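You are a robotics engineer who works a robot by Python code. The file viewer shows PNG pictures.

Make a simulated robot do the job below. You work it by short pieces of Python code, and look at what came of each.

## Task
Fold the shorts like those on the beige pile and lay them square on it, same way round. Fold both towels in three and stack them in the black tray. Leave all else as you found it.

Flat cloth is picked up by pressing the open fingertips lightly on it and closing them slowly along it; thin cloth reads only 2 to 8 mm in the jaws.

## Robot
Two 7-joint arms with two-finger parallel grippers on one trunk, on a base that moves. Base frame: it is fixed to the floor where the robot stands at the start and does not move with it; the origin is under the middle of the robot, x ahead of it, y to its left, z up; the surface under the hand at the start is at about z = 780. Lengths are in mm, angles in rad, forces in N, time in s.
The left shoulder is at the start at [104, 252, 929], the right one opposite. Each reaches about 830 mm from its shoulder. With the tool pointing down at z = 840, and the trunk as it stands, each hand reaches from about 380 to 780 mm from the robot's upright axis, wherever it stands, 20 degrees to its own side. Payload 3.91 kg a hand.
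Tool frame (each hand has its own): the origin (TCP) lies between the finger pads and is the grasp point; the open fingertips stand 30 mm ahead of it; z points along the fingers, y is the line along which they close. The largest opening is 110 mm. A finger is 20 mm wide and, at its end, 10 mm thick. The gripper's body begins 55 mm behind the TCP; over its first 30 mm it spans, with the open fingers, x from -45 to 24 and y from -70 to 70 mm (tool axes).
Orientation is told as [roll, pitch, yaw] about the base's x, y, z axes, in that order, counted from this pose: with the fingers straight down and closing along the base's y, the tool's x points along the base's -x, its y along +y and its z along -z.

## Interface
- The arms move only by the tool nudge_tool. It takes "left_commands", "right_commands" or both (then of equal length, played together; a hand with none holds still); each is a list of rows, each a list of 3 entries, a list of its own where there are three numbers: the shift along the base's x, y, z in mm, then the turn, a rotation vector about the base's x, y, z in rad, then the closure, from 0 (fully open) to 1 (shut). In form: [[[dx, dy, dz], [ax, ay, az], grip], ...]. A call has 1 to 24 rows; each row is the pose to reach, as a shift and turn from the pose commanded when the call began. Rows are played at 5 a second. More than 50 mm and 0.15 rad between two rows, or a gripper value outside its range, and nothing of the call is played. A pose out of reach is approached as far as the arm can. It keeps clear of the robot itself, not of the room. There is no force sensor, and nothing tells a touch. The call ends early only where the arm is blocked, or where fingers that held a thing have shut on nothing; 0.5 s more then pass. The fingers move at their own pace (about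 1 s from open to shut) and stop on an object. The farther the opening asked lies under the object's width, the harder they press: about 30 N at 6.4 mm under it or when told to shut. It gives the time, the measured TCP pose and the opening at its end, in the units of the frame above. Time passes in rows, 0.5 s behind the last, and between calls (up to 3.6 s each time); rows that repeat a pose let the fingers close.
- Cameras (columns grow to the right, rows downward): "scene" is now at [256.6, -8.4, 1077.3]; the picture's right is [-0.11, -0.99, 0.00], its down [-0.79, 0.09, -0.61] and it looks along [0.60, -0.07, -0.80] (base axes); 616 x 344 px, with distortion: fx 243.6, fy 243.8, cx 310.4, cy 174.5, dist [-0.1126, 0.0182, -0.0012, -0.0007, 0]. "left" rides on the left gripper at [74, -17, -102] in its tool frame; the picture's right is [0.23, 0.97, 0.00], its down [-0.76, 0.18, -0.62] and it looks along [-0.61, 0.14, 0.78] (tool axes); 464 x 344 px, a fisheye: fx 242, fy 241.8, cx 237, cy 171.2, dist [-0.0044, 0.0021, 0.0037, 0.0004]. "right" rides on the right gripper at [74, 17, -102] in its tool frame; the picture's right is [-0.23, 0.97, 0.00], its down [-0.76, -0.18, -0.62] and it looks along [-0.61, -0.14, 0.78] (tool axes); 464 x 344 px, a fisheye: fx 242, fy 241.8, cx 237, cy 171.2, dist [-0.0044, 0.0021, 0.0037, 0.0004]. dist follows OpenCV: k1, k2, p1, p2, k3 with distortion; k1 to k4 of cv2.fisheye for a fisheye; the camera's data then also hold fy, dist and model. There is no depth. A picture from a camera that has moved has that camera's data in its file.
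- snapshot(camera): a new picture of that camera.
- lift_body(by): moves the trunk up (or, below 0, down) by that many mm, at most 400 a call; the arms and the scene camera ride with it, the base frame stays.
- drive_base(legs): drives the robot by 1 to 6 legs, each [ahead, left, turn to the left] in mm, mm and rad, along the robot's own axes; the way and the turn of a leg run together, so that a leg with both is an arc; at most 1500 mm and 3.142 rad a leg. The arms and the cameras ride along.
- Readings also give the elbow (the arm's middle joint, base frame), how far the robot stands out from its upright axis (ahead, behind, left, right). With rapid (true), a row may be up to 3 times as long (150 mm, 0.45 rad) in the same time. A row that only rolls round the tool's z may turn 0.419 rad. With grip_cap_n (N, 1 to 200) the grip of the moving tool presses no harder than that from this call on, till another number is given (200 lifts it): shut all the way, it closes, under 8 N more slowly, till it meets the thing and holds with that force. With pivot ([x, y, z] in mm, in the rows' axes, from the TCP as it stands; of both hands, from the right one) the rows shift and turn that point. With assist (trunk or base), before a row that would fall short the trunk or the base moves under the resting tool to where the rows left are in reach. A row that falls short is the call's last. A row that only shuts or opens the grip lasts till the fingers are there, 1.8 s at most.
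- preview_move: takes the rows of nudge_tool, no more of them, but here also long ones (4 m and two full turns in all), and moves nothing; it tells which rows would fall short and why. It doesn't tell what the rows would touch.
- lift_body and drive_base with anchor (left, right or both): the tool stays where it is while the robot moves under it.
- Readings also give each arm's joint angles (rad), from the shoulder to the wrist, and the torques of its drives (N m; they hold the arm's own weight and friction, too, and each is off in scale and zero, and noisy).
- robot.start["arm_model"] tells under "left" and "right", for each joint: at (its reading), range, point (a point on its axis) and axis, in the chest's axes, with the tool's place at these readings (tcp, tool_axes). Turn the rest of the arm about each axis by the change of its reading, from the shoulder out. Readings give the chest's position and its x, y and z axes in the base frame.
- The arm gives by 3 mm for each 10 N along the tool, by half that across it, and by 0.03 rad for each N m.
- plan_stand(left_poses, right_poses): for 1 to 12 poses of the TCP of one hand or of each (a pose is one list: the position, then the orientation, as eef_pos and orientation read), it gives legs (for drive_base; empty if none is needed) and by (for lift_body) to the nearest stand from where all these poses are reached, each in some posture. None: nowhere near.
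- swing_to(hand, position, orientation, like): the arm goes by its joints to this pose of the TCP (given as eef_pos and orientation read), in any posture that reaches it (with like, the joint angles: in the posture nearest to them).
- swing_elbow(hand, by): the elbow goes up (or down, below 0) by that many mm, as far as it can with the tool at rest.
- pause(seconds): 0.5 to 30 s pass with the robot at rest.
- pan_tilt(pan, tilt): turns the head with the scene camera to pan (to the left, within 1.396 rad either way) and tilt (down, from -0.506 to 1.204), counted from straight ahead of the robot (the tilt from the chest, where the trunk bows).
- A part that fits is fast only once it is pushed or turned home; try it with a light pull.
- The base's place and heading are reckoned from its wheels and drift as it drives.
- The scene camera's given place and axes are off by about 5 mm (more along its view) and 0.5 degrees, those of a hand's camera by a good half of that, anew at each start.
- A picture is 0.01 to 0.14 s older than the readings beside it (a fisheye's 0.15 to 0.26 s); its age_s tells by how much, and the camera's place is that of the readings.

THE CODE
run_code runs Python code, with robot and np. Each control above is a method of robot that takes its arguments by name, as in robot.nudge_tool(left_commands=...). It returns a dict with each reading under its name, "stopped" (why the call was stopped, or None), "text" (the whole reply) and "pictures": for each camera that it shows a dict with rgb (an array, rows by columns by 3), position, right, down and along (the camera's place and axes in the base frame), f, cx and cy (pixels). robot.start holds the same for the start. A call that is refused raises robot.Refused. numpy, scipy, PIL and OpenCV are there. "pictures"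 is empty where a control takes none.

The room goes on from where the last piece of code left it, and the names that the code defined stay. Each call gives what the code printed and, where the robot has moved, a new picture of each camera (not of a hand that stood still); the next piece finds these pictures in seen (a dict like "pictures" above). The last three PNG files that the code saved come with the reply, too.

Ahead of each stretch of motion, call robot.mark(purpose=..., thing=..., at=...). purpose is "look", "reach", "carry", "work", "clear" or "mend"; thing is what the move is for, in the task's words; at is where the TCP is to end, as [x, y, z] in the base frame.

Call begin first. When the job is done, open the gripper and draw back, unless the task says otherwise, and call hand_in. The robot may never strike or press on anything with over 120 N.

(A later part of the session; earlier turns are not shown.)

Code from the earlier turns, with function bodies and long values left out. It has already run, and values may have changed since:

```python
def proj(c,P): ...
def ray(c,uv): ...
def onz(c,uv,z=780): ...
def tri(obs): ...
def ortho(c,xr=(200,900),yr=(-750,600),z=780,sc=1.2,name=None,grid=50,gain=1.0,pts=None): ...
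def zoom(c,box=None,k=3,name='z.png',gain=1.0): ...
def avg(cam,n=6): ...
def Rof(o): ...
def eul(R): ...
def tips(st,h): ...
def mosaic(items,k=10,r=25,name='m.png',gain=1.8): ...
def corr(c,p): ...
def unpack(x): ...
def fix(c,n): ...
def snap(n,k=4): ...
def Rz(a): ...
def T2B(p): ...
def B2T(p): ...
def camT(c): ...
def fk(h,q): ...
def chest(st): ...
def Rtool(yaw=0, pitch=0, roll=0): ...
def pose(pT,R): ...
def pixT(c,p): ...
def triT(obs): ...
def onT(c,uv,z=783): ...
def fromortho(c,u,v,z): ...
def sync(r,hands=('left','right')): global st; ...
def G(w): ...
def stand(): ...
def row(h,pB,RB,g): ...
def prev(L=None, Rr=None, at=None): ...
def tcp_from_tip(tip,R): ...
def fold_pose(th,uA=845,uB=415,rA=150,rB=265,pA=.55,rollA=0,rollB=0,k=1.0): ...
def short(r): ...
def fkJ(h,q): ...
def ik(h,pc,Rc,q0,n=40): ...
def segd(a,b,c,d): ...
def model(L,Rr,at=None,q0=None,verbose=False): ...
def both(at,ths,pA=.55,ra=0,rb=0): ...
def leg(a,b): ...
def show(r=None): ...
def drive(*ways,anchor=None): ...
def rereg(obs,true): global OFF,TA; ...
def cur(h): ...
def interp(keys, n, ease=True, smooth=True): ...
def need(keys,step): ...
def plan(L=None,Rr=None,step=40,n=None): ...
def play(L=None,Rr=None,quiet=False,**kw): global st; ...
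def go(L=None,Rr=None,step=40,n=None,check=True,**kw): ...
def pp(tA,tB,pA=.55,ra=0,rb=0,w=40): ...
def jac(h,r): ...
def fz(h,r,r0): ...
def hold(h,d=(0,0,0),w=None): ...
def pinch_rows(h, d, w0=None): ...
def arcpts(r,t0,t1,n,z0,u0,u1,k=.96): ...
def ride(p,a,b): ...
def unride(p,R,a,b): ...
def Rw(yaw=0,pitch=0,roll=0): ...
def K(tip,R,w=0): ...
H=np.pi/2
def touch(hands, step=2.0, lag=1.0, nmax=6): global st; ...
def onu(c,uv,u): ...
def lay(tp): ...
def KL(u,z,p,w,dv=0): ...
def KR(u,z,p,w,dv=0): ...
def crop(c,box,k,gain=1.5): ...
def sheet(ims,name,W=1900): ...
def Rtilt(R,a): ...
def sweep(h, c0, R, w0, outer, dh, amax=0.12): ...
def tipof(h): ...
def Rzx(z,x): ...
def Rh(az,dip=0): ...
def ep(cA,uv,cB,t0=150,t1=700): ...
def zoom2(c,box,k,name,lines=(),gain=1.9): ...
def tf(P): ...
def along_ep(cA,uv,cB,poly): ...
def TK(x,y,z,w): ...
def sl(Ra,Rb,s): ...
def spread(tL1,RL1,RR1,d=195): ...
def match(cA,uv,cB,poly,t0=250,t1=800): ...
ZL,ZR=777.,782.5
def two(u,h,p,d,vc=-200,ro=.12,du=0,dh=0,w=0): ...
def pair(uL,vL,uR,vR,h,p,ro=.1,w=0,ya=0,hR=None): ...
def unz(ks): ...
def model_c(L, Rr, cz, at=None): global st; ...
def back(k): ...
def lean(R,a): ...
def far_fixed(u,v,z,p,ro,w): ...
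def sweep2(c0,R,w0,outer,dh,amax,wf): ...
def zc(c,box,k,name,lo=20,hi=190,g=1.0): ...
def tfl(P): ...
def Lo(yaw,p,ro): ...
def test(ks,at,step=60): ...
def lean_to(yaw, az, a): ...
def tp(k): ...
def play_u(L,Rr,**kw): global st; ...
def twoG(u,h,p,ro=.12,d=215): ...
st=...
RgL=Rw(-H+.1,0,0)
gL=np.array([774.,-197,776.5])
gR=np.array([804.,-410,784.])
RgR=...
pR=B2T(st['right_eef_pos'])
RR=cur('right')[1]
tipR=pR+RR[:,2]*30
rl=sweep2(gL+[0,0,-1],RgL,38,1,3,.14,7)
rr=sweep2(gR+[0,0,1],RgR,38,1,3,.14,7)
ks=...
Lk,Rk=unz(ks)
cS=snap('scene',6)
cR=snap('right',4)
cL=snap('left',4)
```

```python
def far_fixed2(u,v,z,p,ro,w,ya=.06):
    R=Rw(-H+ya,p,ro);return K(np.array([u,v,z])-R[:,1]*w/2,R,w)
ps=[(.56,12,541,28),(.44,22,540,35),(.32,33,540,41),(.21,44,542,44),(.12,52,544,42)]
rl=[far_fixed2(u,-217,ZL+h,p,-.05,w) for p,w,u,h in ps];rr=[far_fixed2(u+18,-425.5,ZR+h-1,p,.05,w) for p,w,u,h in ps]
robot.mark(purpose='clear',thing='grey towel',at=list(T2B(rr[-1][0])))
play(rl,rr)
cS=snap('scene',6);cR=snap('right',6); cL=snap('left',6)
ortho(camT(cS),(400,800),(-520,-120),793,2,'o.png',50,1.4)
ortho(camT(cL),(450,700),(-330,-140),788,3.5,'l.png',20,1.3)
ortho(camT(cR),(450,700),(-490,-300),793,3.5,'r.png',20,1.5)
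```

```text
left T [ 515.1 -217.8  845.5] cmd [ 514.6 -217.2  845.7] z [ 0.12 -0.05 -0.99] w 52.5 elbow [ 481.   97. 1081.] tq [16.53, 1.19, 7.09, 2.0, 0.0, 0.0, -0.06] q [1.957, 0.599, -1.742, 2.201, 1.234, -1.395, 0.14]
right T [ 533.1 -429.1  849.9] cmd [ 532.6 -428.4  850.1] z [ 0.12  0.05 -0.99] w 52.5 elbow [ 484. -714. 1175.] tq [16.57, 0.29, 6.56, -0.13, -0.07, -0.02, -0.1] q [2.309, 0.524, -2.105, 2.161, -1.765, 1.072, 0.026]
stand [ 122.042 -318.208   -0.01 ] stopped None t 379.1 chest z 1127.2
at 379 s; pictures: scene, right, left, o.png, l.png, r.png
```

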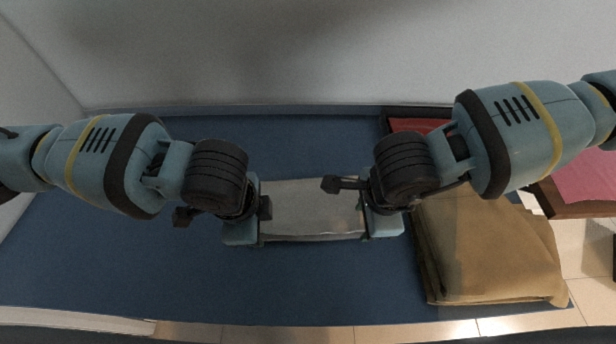

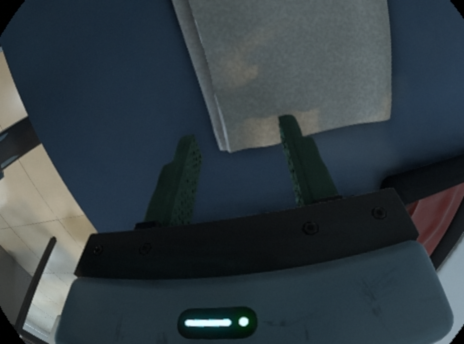

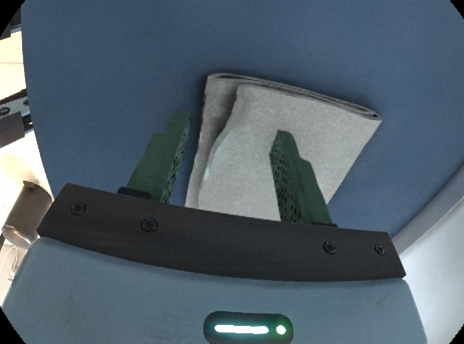

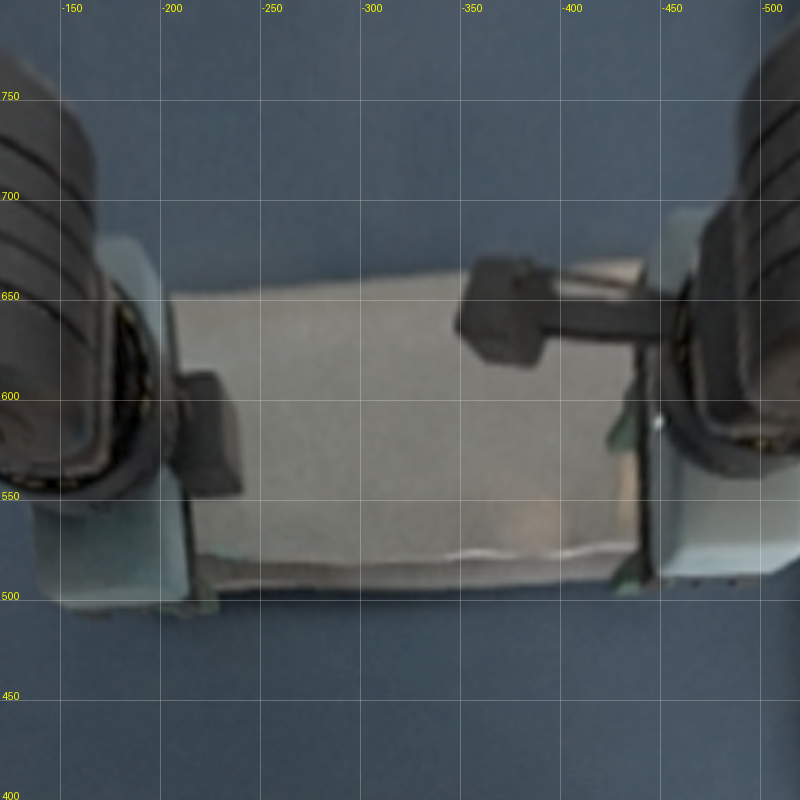

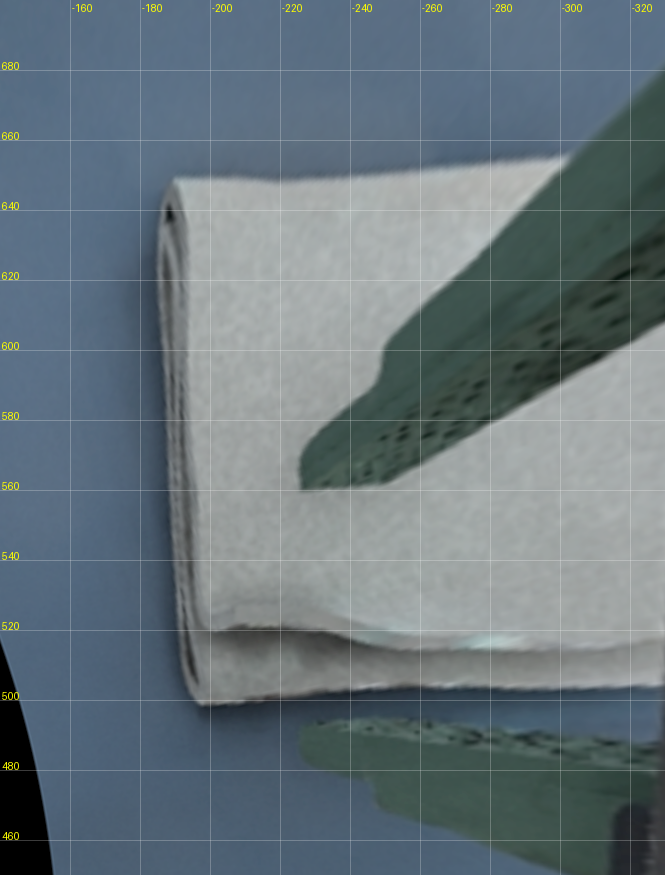

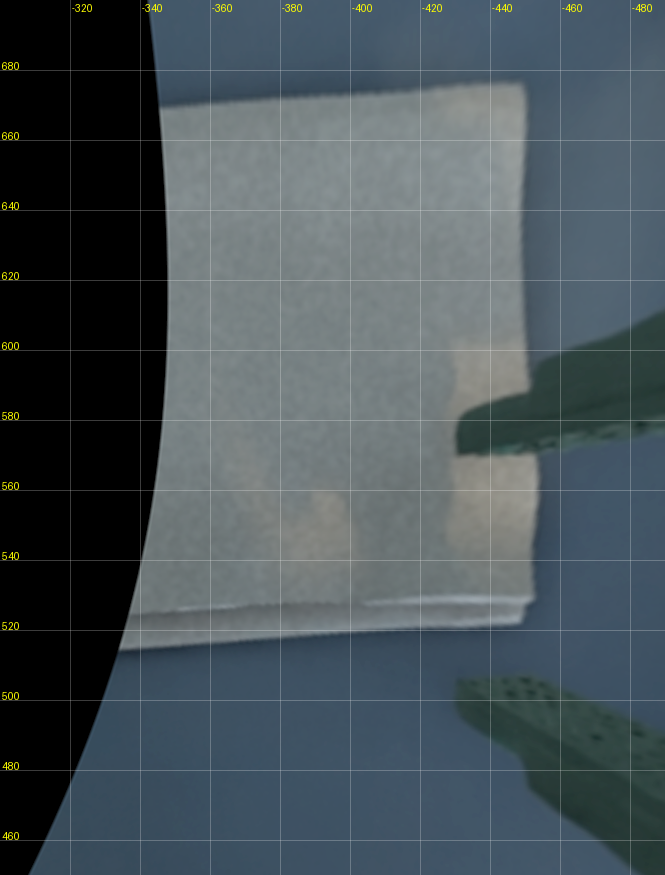

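```python
Rg=Rw(-H+.06,0,0);Rgt=Rtilt(Rg,-9/62)
gL=np.array([520.5,-218,780.5]);gR=np.array([541.5,-426,786.])
Lk=[K(gL+[0,0,24],Rgt,52),K(gL+[0,0,10],Rgt,52),K(gL,Rgt,52)];Rk=[K(gR+[-1,0,22],Rgt,52),K(gR+[0,0,10],Rgt,52),K(gR,Rgt,52)]
robot.mark(purpose='reach',thing='folded grey towel',at=list(T2B(Rk[-1][0])))
r=go(Lk,Rk,step=10)
```

```text
left T [ 516.9 -218.9  812.1] cmd [ 516.2 -218.3  810.2] z [ 0.15  0.   -0.99] w 52.4 elbow [ 488.   81. 1068.] tq [15.49, 0.5, 5.67, 1.81, 0.29, 0.13, -0.1] q [1.923, 0.543, -1.82, 2.155, 1.136, -1.395, 0.175]
right T [ 537.5 -427.5  817. ] cmd [ 537.2 -426.3  815.7] z [ 0.15  0.01 -0.99] w 52.4 elbow [ 494. -697. 1156.] tq [14.82, -0.58, 5.78, 0.1, -0.04, -0.08, -0.02] q [2.241, 0.468, -2.145, 2.112, -1.862, 1.073, 0.077]
stand [ 122.042 -318.208   -0.01 ] stopped None t 380.8 chest z 1127.4
at 381 s; pictures: scene, right, left
```

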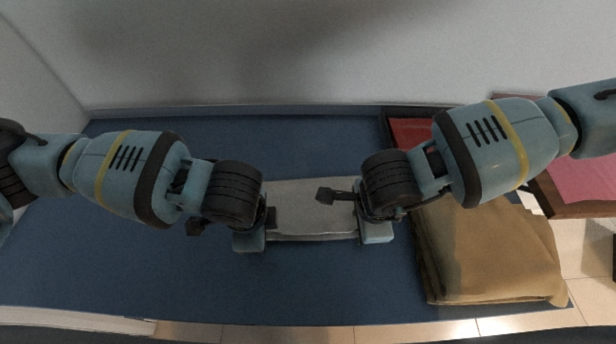

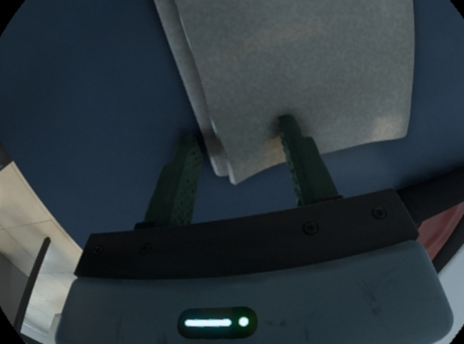

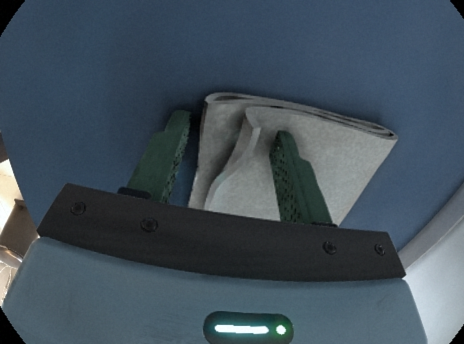

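```python
rl=sweep2(gL+[0,0,-.5],Rg,52,-1,8,.24,13);rr=sweep2(gR+[0,0,-1],Rg,52,-1,8,.24,13)
robot.mark(purpose='work',thing='folded grey towel: pinch its near edge',at=list(T2B(rr[-1][0])))
play(rl,rr)
cR=snap('right',4); cL=snap('left',4)
zc(cL,(160,60,400,220),4,'l.png',10,170,1.2);zc(cR,(160,60,400,220),4,'r.png',0,120,1.3)
```

```text
left T [ 532.3 -218.3  812.2] cmd [ 532.8 -217.3  809.1] z [ 0.25  0.01 -0.97] w 8.8 elbow [ 488.   80. 1068.] tq [14.85, 2.31, 4.6, 0.67, 0.2, -0.19, -0.09] q [1.925, 0.539, -1.836, 2.157, 1.031, -1.405, 0.202]
right T [ 554.8 -424.2  819.4] cmd [ 553.8 -425.3  814.1] z [ 0.25  0.03 -0.97] w 8.8 elbow [ 495. -696. 1158.] tq [11.01, 0.7, 2.04, 0.35, 0.65, 0.5, -0.07] q [2.25, 0.461, -2.159, 2.112, -1.977, 1.059, 0.141]
stand [ 122.14  -318.226   -0.01 ] stopped None t 383.1 chest z 1127.7
at 383 s; pictures: scene, right, left, l.png, r.png
```

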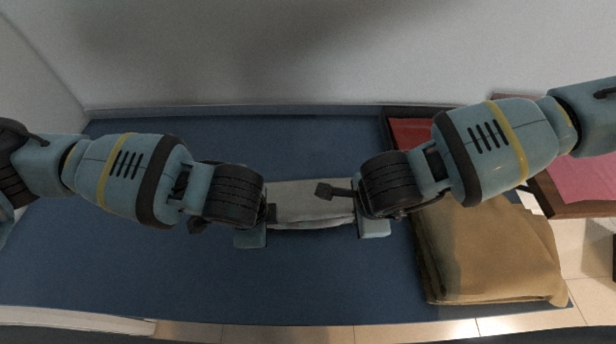

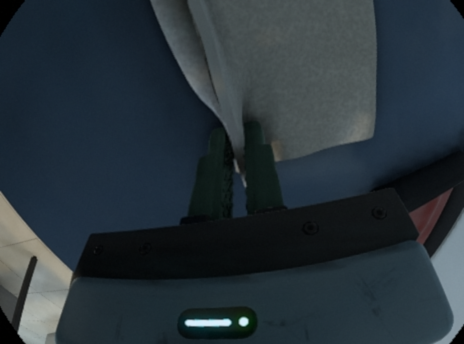

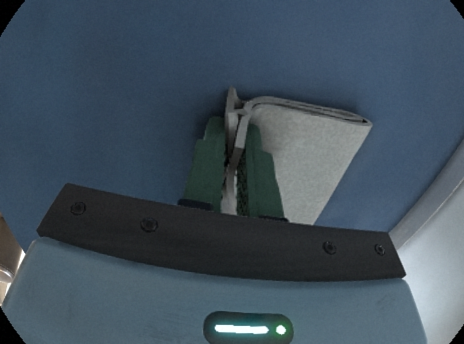

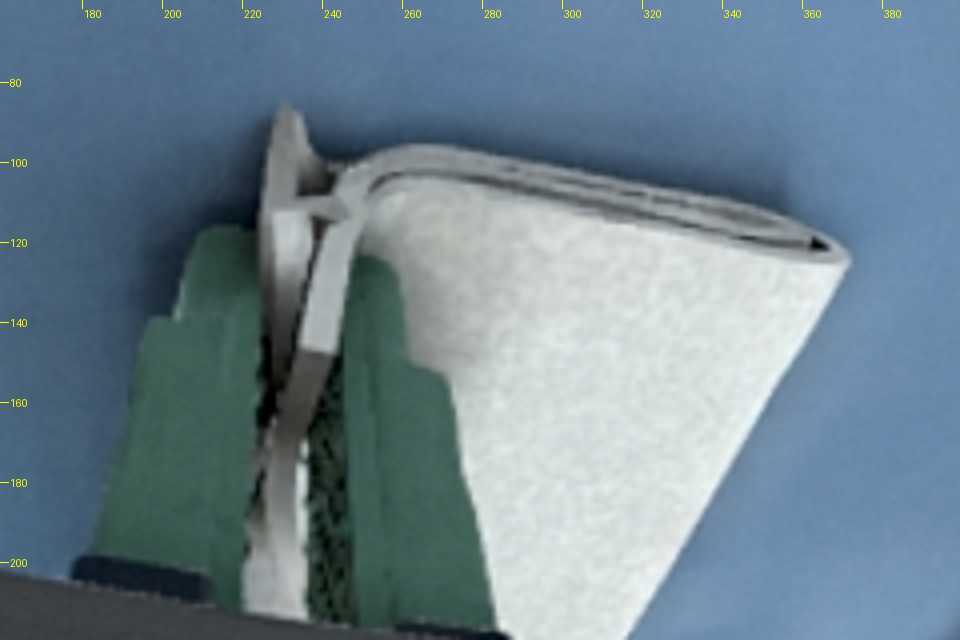

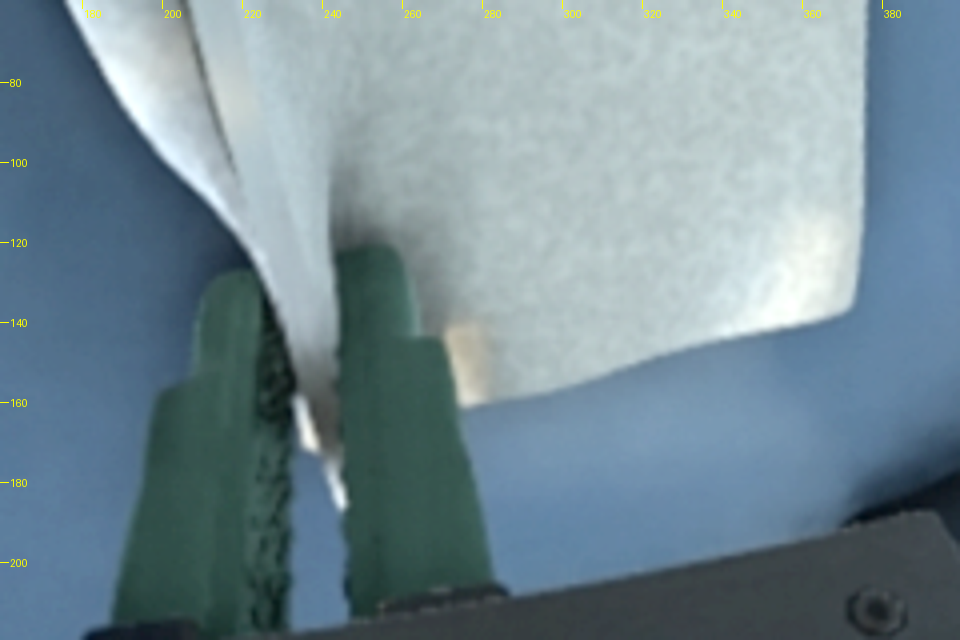

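```python
ks=[pair(549,-218,571,-423.5,55,.28,.03,ya=.06),pair(580,-217.5,597,-423.5,122,.35,.05,ya=.04),pair(672,-217,683,-423.3,187,.45,.08,ya=.01),pair(790,-217,799,-423.3,210,.52,.08)]
Lk,Rk=unz(ks)
robot.mark(purpose='carry',thing='folded grey towel to the black tray',at=list(T2B([760,-782,835])))
r=go(Lk,Rk,step=26)
cS=snap('scene',6);cR=snap('right',4); cL=snap('left',4)
zoom(cS,(200,0,420,150),4,'s.png',1.5)
```

```text
left T [ 775.8 -215.7 1012.1] cmd [ 775.1 -214.9 1013. ] z [ 0.5  -0.07 -0.87] w 7.8 elbow [ 503.   48. 1159.] tq [23.07, 1.7, 8.14, -0.64, -0.42, 0.16, -0.17] q [2.194, 0.44, -1.59, 1.484, 1.26, -1.3, -0.45]
right T [ 784.5 -426.1 1018. ] cmd [ 784.1 -425.4 1018.5] z [ 0.5   0.07 -0.86] w 7.7 elbow [ 490. -670. 1223.] tq [21.6, 1.01, 7.47, -2.98, -0.45, -0.24, -0.01] q [2.431, 0.389, -1.944, 1.436, -1.628, 1.063, -0.457]
stand [ 122.14  -318.226   -0.01 ] stopped None t 387.2 chest z 1128.4
at 389 s; pictures: scene, right, left, s.png
```

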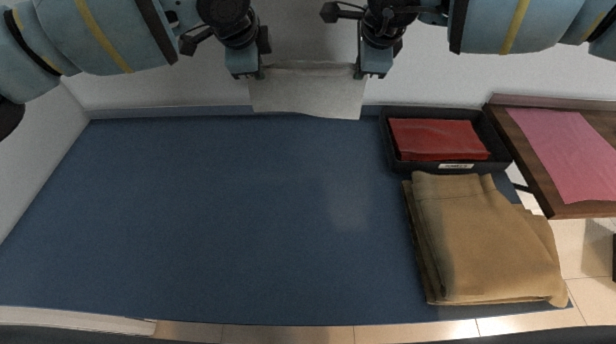

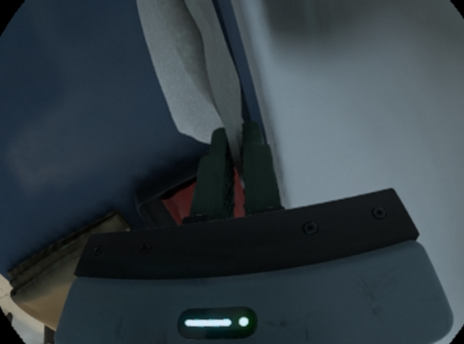

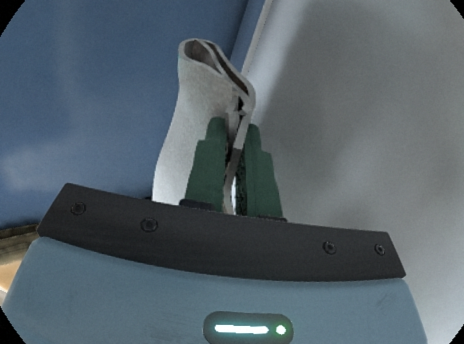

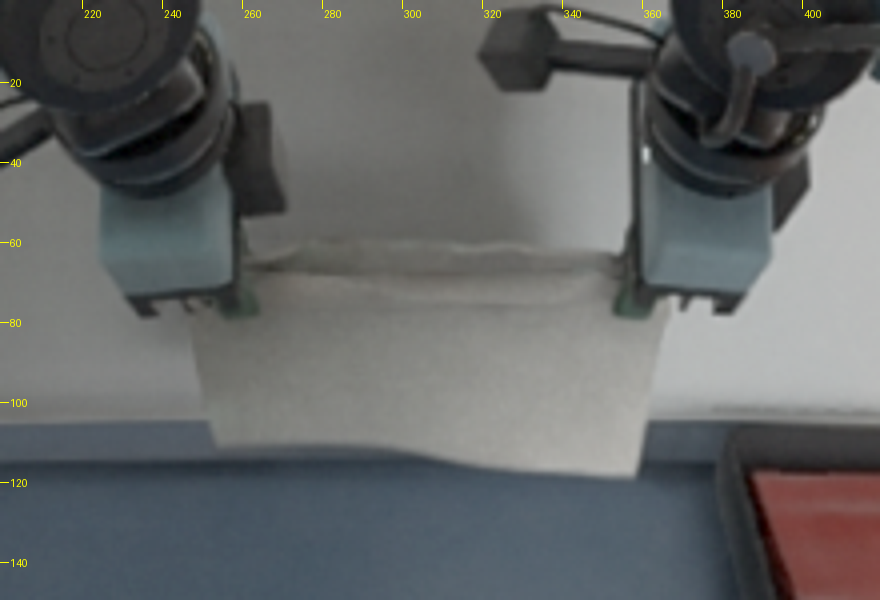

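```python
print(triT([(cS,(254,111)),(cL,(184,44))]),triT([(cS,(359,119)),(cR,(178,133))]))
drive((110,-676,0.0))
cS=snap('scene',8);cR=snap('right',6); cL=snap('left',6)
ortho(camT(cS),(620,920),(-900,-480),800,2.2,'o.png',50,2.0)
ortho(camT(cL),(660,920),(-860,-500),793,2.6,'l.png',50,2.0);ortho(camT(cR),(660,920),(-860,-500),798,2.6,'r.png',50,2.2)
print(tipof('left'),tipof('right'))
```

```text
(array([ 786.1, -191.3,  893.7]), [[0.0, -0.0], [-0.0, -0.0]]) (array([ 781.8, -446. ,  872.4]), [[0.5, -0.2], [-0.6, -1.1]])
[[-10.418388513749463, -357.8297776953432, 0.009623771543664283]]
left T [ 766.5 -571.9 1012.3] cmd [ 766.5 -571.9 1012.3] z [ 0.5  -0.07 -0.87] w 7.8 elbow [ 492. -310. 1159.] tq [22.35, 1.91, 8.15, -0.42, -0.38, 0.25, -0.1] q [2.194, 0.44, -1.59, 1.482, 1.26, -1.302, -0.452]
right T [ 775.8 -782.7 1017.6] cmd [ 775.8 -782.7 1017.6] z [ 0.5   0.07 -0.87] w 7.7 elbow [  481. -1029.  1223.] tq [21.42, 0.32, 7.6, -3.44, -0.39, -0.11, -0.02] q [2.431, 0.389, -1.944, 1.438, -1.63, 1.063, -0.456]
stand [ 112.27  -675.067    0.   ] stopped None t 392.3 chest z 1128.5
[ 781.4066 -573.8311  986.3446] [ 790.6622 -780.5372  991.6466]
at 392 s; pictures: scene, right, left, o.png, l.png, r.png
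```

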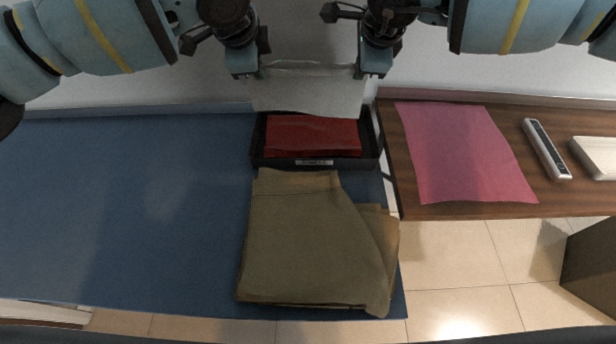

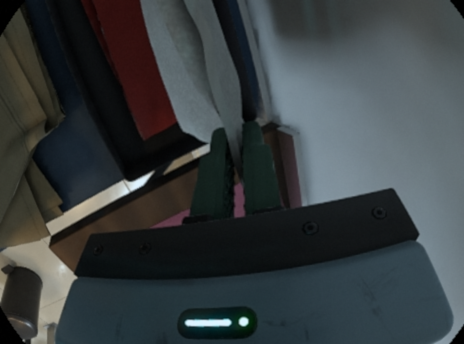

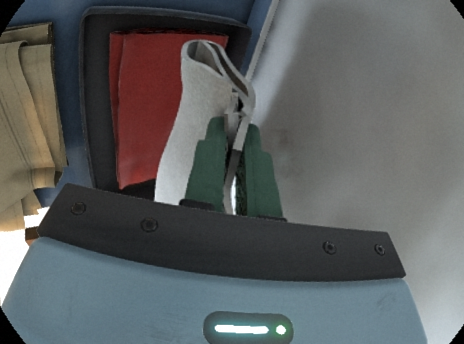

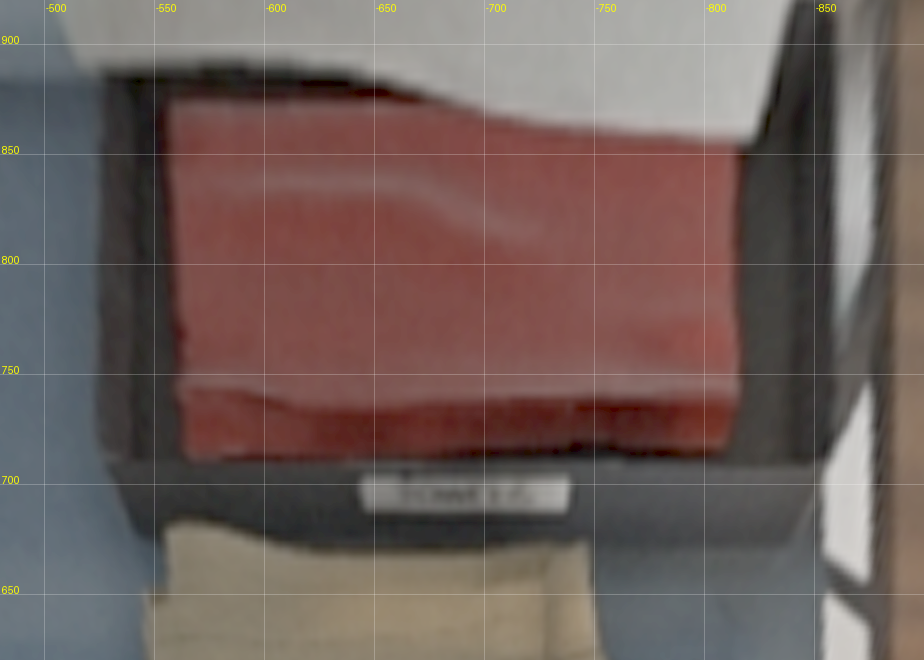

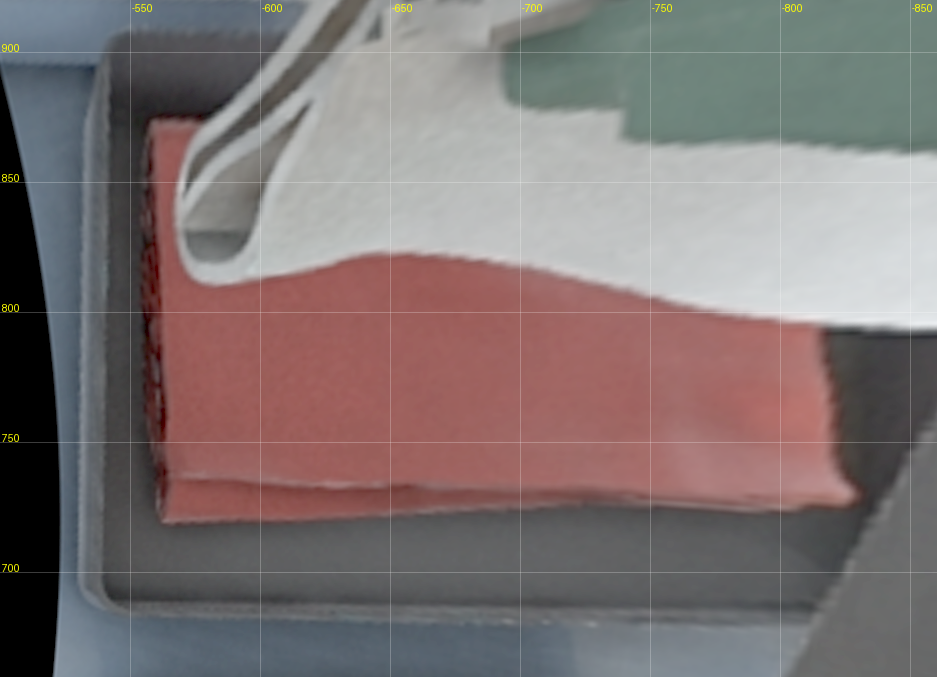

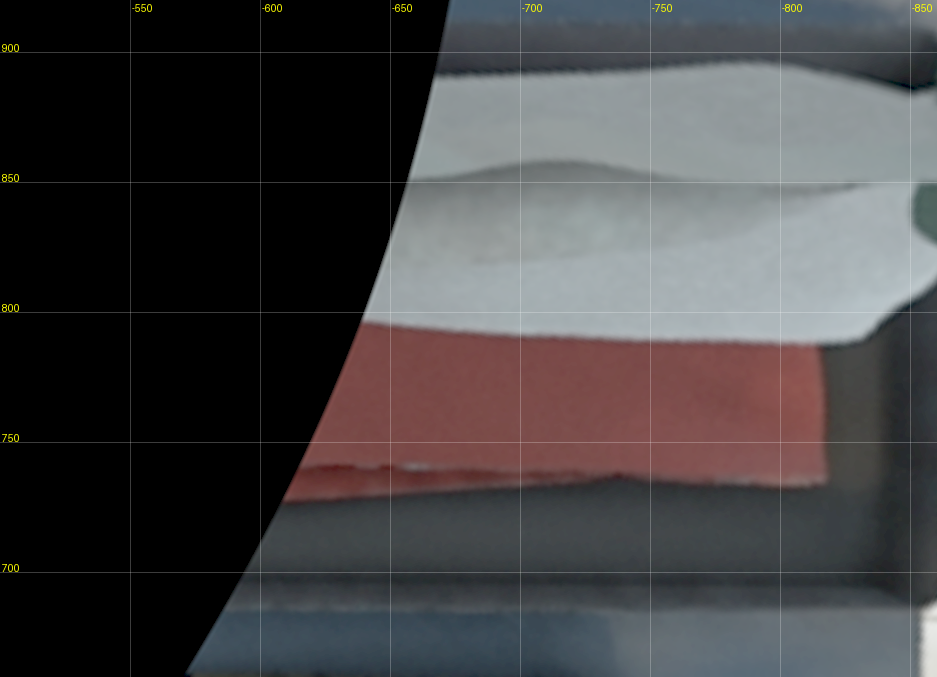

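```python
vL,vR=-583.,-789.5
ks=[pair(818,vL+3,829,vR+3,192,.66,.06,hR=198),pair(846,vL,861,vR,155,.75,.06,hR=168),pair(858,vL,877,vR,121,.78,.06,hR=138),pair(835,vL,848,vR,96,.68,.06,hR=105),pair(792,vL,801,vR,61,.48,.05,hR=63),pair(751,vL,759,vR,30,.27,.04)]
Lk,Rk=unz(ks)
robot.mark(purpose='carry',thing='folded grey towel onto the red one in the tray',at=list(T2B(Rk[-1][0])))
r=go(Lk,Rk,step=17)
cS=snap('scene',6);cR=snap('right',4); cL=snap('left',4)
zoom(cS,(230,60,410,180),5,'s.png',1.8);zoom(cL,(60,0,420,220),3,'l.png',1.8);zoom(cR,(60,0,420,220),3,'r.png',2.0)
```

```text
left T [ 742.9 -582.9  836.5] cmd [ 743.  -581.8  835.9] z [ 0.27 -0.04 -0.96] w 7.7 elbow [ 501. -339. 1074.] tq [22.87, 1.55, 7.11, 1.04, 0.04, -0.08, 0.06] q [1.932, 0.347, -1.672, 1.319, 1.272, -1.22, -0.522]
right T [ 751.3 -790.8  842.5] cmd [ 751.  -790.7  841.4] z [ 0.27  0.04 -0.96] w 7.7 elbow [  504. -1009.  1135.] tq [19.63, 0.07, 6.08, -1.79, 0.21, 0.28, -0.02] q [2.15, 0.326, -2.021, 1.309, -1.599, 1.005, -0.538]
stand [ 112.215 -675.362    0.   ] stopped None t 397.3 chest z 1129.1
at 397 s; pictures: scene, right, left, s.png, l.png, r.png
```

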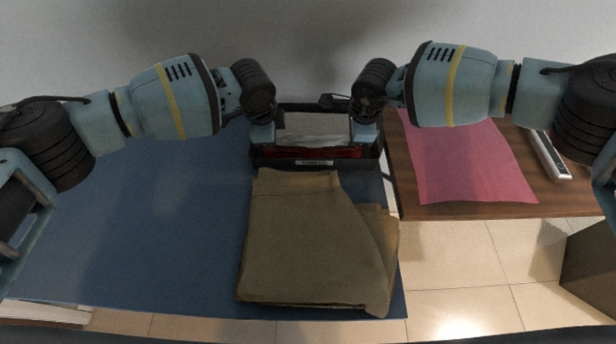

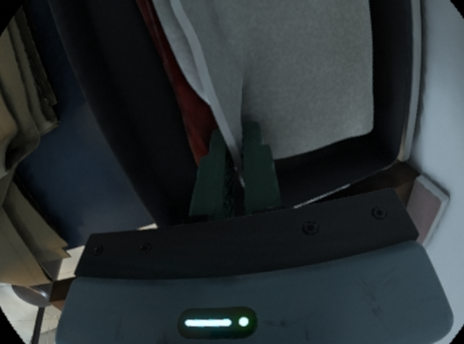

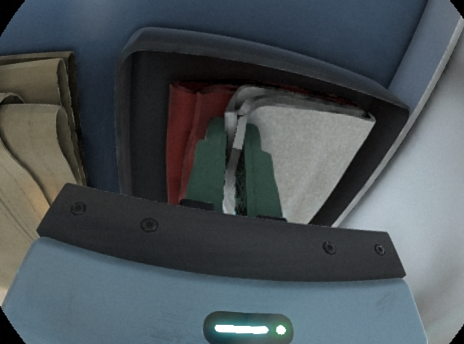

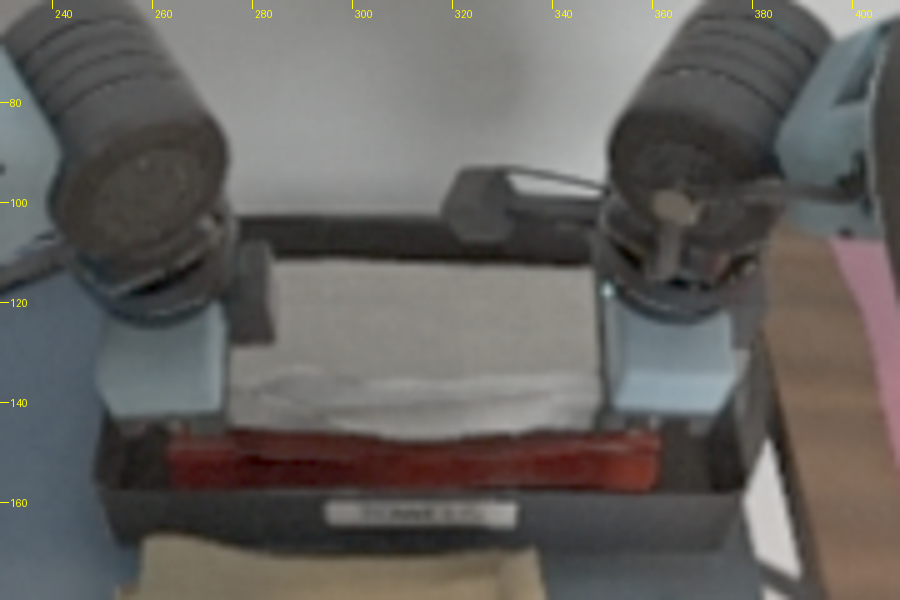

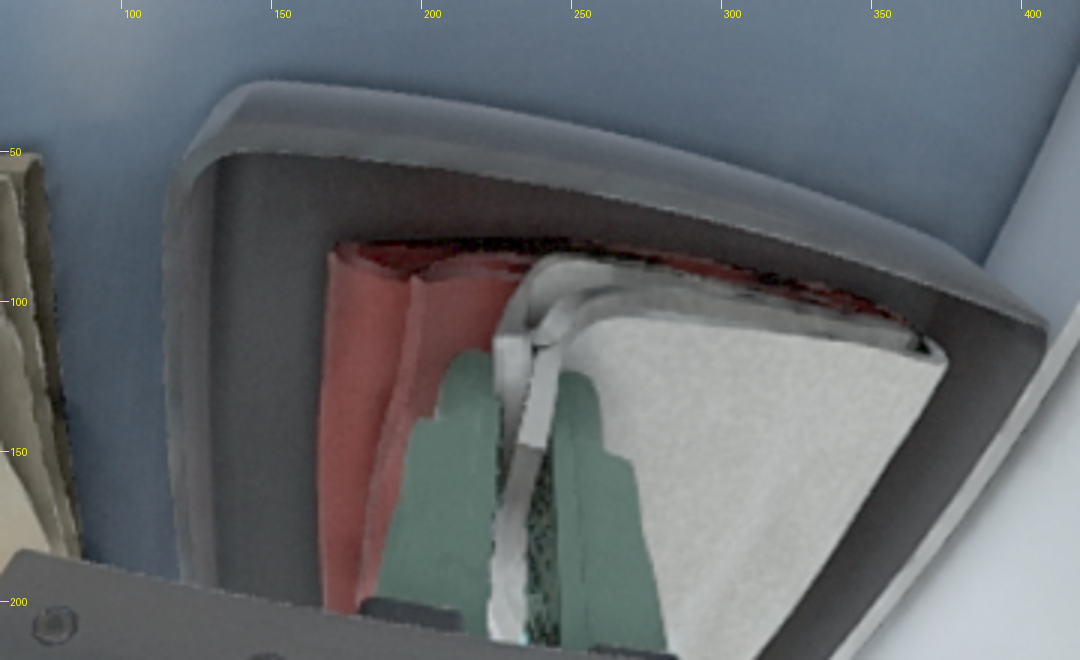

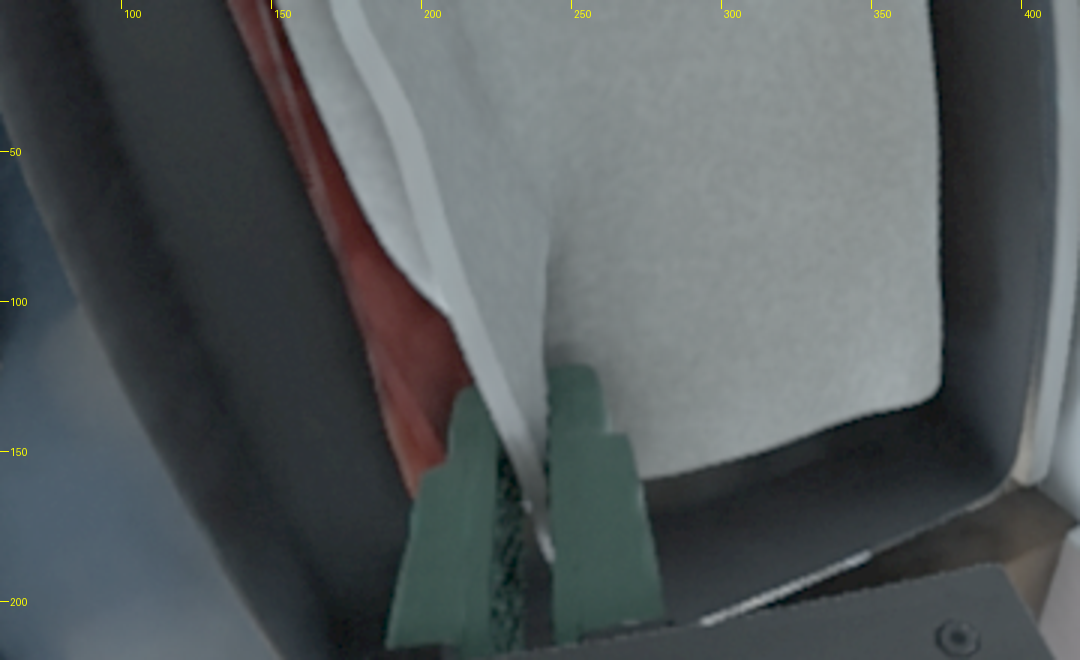

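```python
ps=[(.27,15,755,34),(.27,25,755,40),(.27,35,755,49),(.27,42,753,63),(.27,44,746,86),(.27,44,735,116),(.27,44,720,150)]
rl=[far_fixed(u,vL,ZL+h,p,-.04,w) for p,w,u,h in ps];rr=[far_fixed(u+8,vR,ZR+h,p,.04,w) for p,w,u,h in ps]
for a,b in zip(rl,rr): print(np.round(a[0],1),a[2],np.round(b[0],1),b[2])
robot.mark(purpose='clear',thing='folded grey towel',at=list(T2B(rr[-1][0])));r=play(rl,rr)
```

```text
[ 739.8 -581.9  837.9] 15 [ 747.8 -790.6  843.4] 15
[ 735.  -582.   842.6] 25 [ 743.  -790.5  848.1] 25
[ 730.1 -582.   850.2] 35 [ 738.1 -790.5  855.7] 35
[ 724.8 -582.1  863.3] 42 [ 732.8 -790.4  868.8] 42
[ 716.8 -582.1  886. ] 44 [ 724.8 -790.4  891.5] 44
[ 705.8 -582.1  916. ] 44 [ 713.8 -790.4  921.5] 44
[ 690.8 -582.1  950. ] 44 [ 698.8 -790.4  955.5] 44
left T [ 690.4 -582.2  950.3] cmd [ 690.8 -582.1  950. ] z [ 0.26 -0.04 -0.96] w 44.7 elbow [ 492. -304. 1137.] tq [20.68, 0.89, 8.18, -0.01, -0.06, 0.17, -0.09] q [2.131, 0.459, -1.614, 1.627, 1.398, -1.41, -0.375]
right T [ 698.2 -791.4  955.8] cmd [ 698.8 -790.4  955.5] z [ 0.27  0.04 -0.96] w 45.2 elbow [  479. -1048.  1208.] tq [19.3, -0.67, 7.75, -2.59, -0.08, -0.05, -0.07] q [2.396, 0.45, -1.97, 1.621, -1.517, 1.159, -0.414]
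stand [ 112.215 -675.362    0.   ] stopped None t 399.5 chest z 1127.5
at 399 s; pictures: scene, right, left
```

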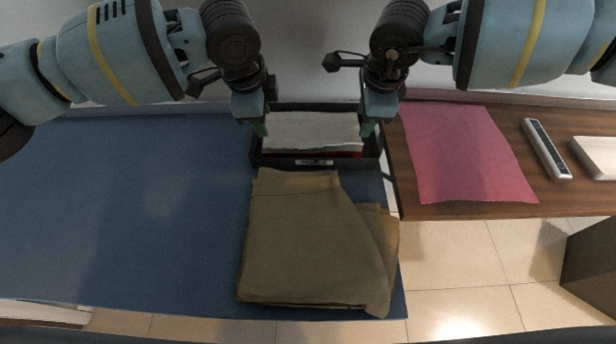

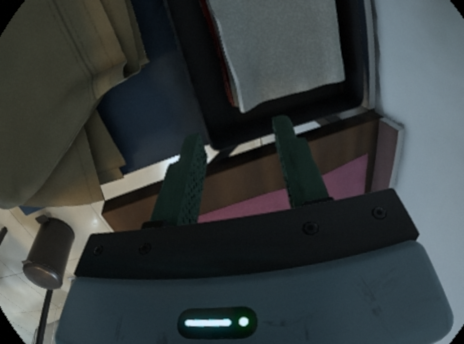

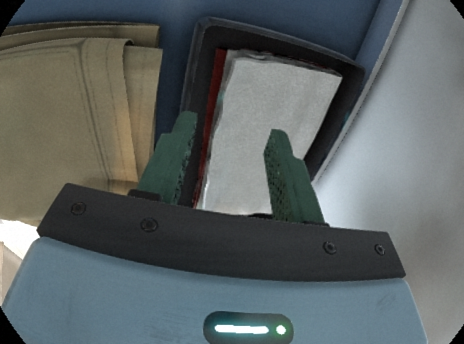

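```python
import inspect
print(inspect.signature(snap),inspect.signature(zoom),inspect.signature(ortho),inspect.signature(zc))
cs=snap('scene',3) if False else None
from PIL import Image
def grab(cam,n=3):
    ims=[]
    for i in range(n):
        r=robot.snapshot(camera=cam)
        c=r['pictures'][cam]
        ims.append(c['rgb'].astype(float))
    c=dict(c); c['rgb']=np.clip(np.mean(ims,0),0,255).astype(np.uint8)
    return c
cS=grab('scene',4);cL=grab('left',4);cR=grab('right',4)
def crop(c,box,k,name,gain=1.0):
    x0,y0,x1,y1=box
    a=np.clip(c['rgb'][y0:y1,x0:x1].astype(float)*gain,0,255).astype(np.uint8)
    Image.fromarray(a).resize(((x1-x0)*k,(y1-y0)*k),Image.BICUBIC).save(name)
crop(cS,(220,80,430,330),4,'fs.png',1.4)
crop(cL,(150,0,390,230),4,'fl.png',1.2)
crop(cR,(150,0,400,170),4,'fr.png',1.8)
```

```text
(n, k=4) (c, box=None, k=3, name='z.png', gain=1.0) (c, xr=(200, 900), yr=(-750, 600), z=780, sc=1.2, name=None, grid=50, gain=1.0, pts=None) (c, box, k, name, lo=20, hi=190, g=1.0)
at 399 s; pictures: fs.png, fl.png, fr.png
```

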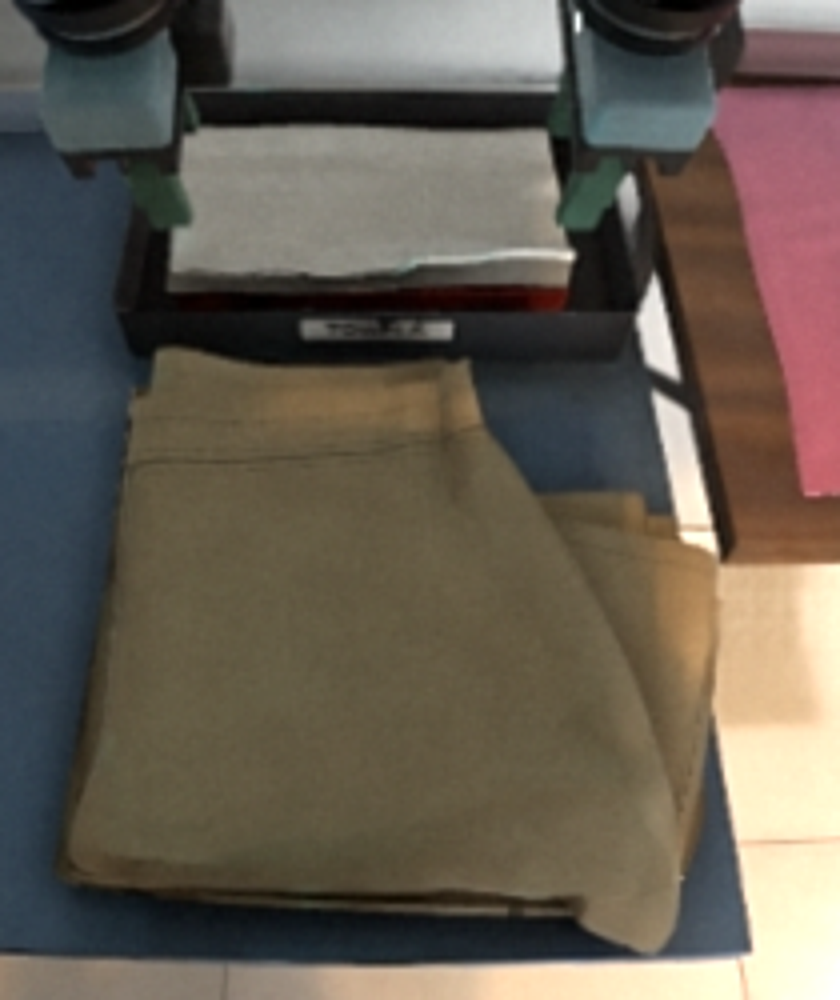

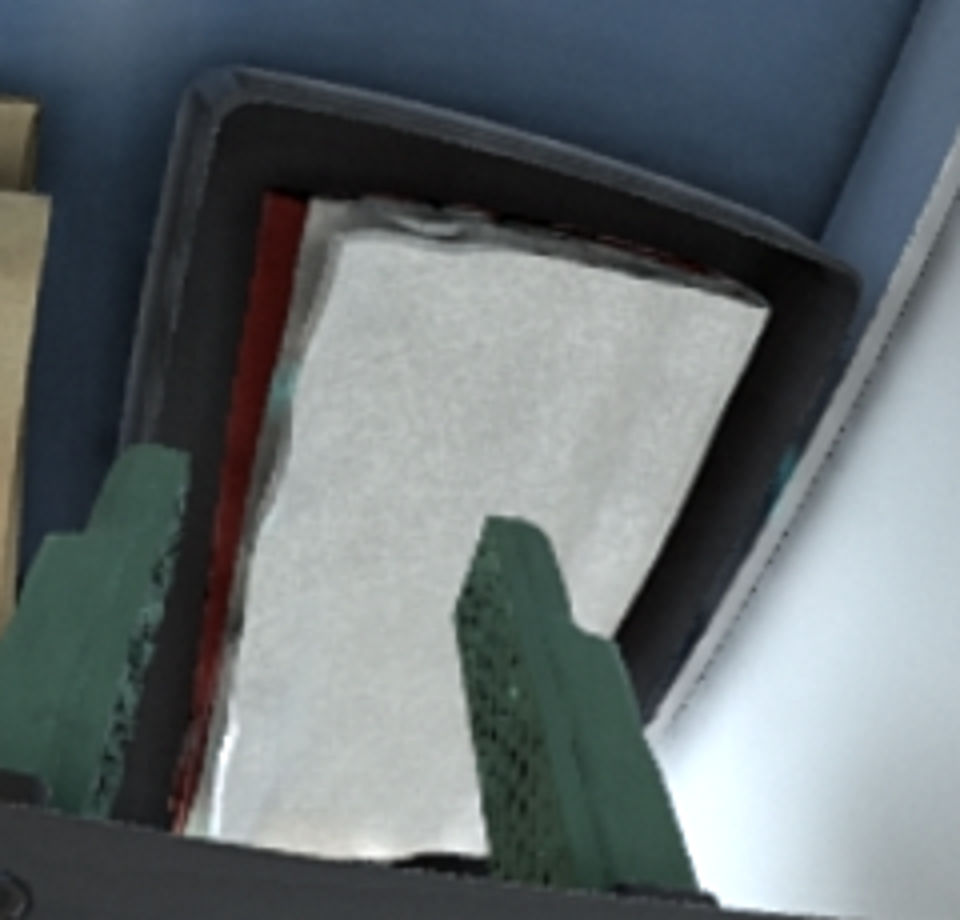

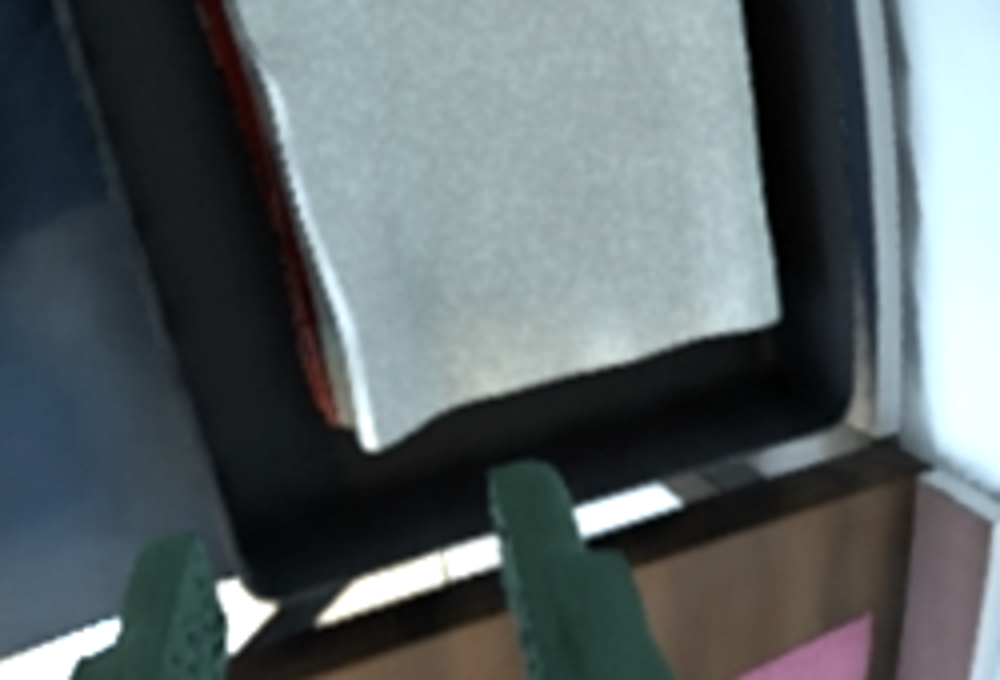

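```python
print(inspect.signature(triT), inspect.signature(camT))
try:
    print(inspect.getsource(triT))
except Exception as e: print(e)
def ray(c,px):
    import cv2
    Kc=np.array([[c['f'],0,c['cx']],[0,c.get('fy',c['f']),c['cy']],[0,0,1.]])
    p=np.array([[px]],float)
    d=np.array(c['dist'],float)
    if len(d)==4: n=cv2.fisheye.undistortPoints(p,Kc,d)[0,0]
    else: n=cv2.undistortPoints(p,Kc,d)[0,0]
    v=n[0]*np.array(c['right'])+n[1]*np.array(c['down'])+np.array(c['along'])
    return np.array(c['position'],float),v/np.linalg.norm(v)
def tri2(lst):
    A=np.zeros((3,3));b=np.zeros(3);R=[]
    for c,px in lst:
        o,v=ray(camT(c),px);M=np.eye(3)-np.outer(v,v);A+=M;b+=M@o;R.append((o,M))
    x=np.linalg.solve(A,b)
    return np.round(x,1),[round(float(np.linalg.norm(M@(x-o))),1) for o,M in R]
S=lambda x,y:(220+x/4-.375,80+y/4-.375)
Rr=lambda x,y:(150+x/4-.375,y/4-.375)
print('near right top',tri2([(cS,S(574,255)),(cR,Rr(372,450))]))
print('near right lower',tri2([(cS,S(568,287)),(cR,Rr(345,425))]))
print('red near right',tri2([(cS,S(567,305)),(cR,Rr(325,420))]))
print('far right',tri2([(cS,S(548,128)),(cR,Rr(780,322))]))
print('near left top',tri2([(cS,S(170,272)),(cL,Rr(340,238))]))
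print('near left lower',tri2([(cS,S(168,290)),(cL,Rr(308,200))]))
print('far left',tri2([(cS,S(190,128)),(cL,Rr(770,308))]))
ortho(camT(cL),(660,920),(-860,-500),806,2.6,'oL.png',50,1.2)
ortho(camT(cR),(660,920),(-860,-500),806,2.6,'oR.png',50,1.8)
crop(cS,(250,100,390,175),8,'fs2.png',1.5)
```

```text
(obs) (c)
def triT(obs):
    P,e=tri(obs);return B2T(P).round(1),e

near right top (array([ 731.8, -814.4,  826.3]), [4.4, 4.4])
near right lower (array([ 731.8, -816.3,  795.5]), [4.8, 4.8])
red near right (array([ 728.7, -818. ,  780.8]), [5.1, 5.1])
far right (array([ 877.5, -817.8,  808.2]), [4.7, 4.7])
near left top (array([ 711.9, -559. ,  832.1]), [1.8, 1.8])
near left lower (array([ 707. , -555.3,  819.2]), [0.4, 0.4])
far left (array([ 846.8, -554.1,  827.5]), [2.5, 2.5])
at 399 s; pictures: oL.png, oR.png, fs2.png
```

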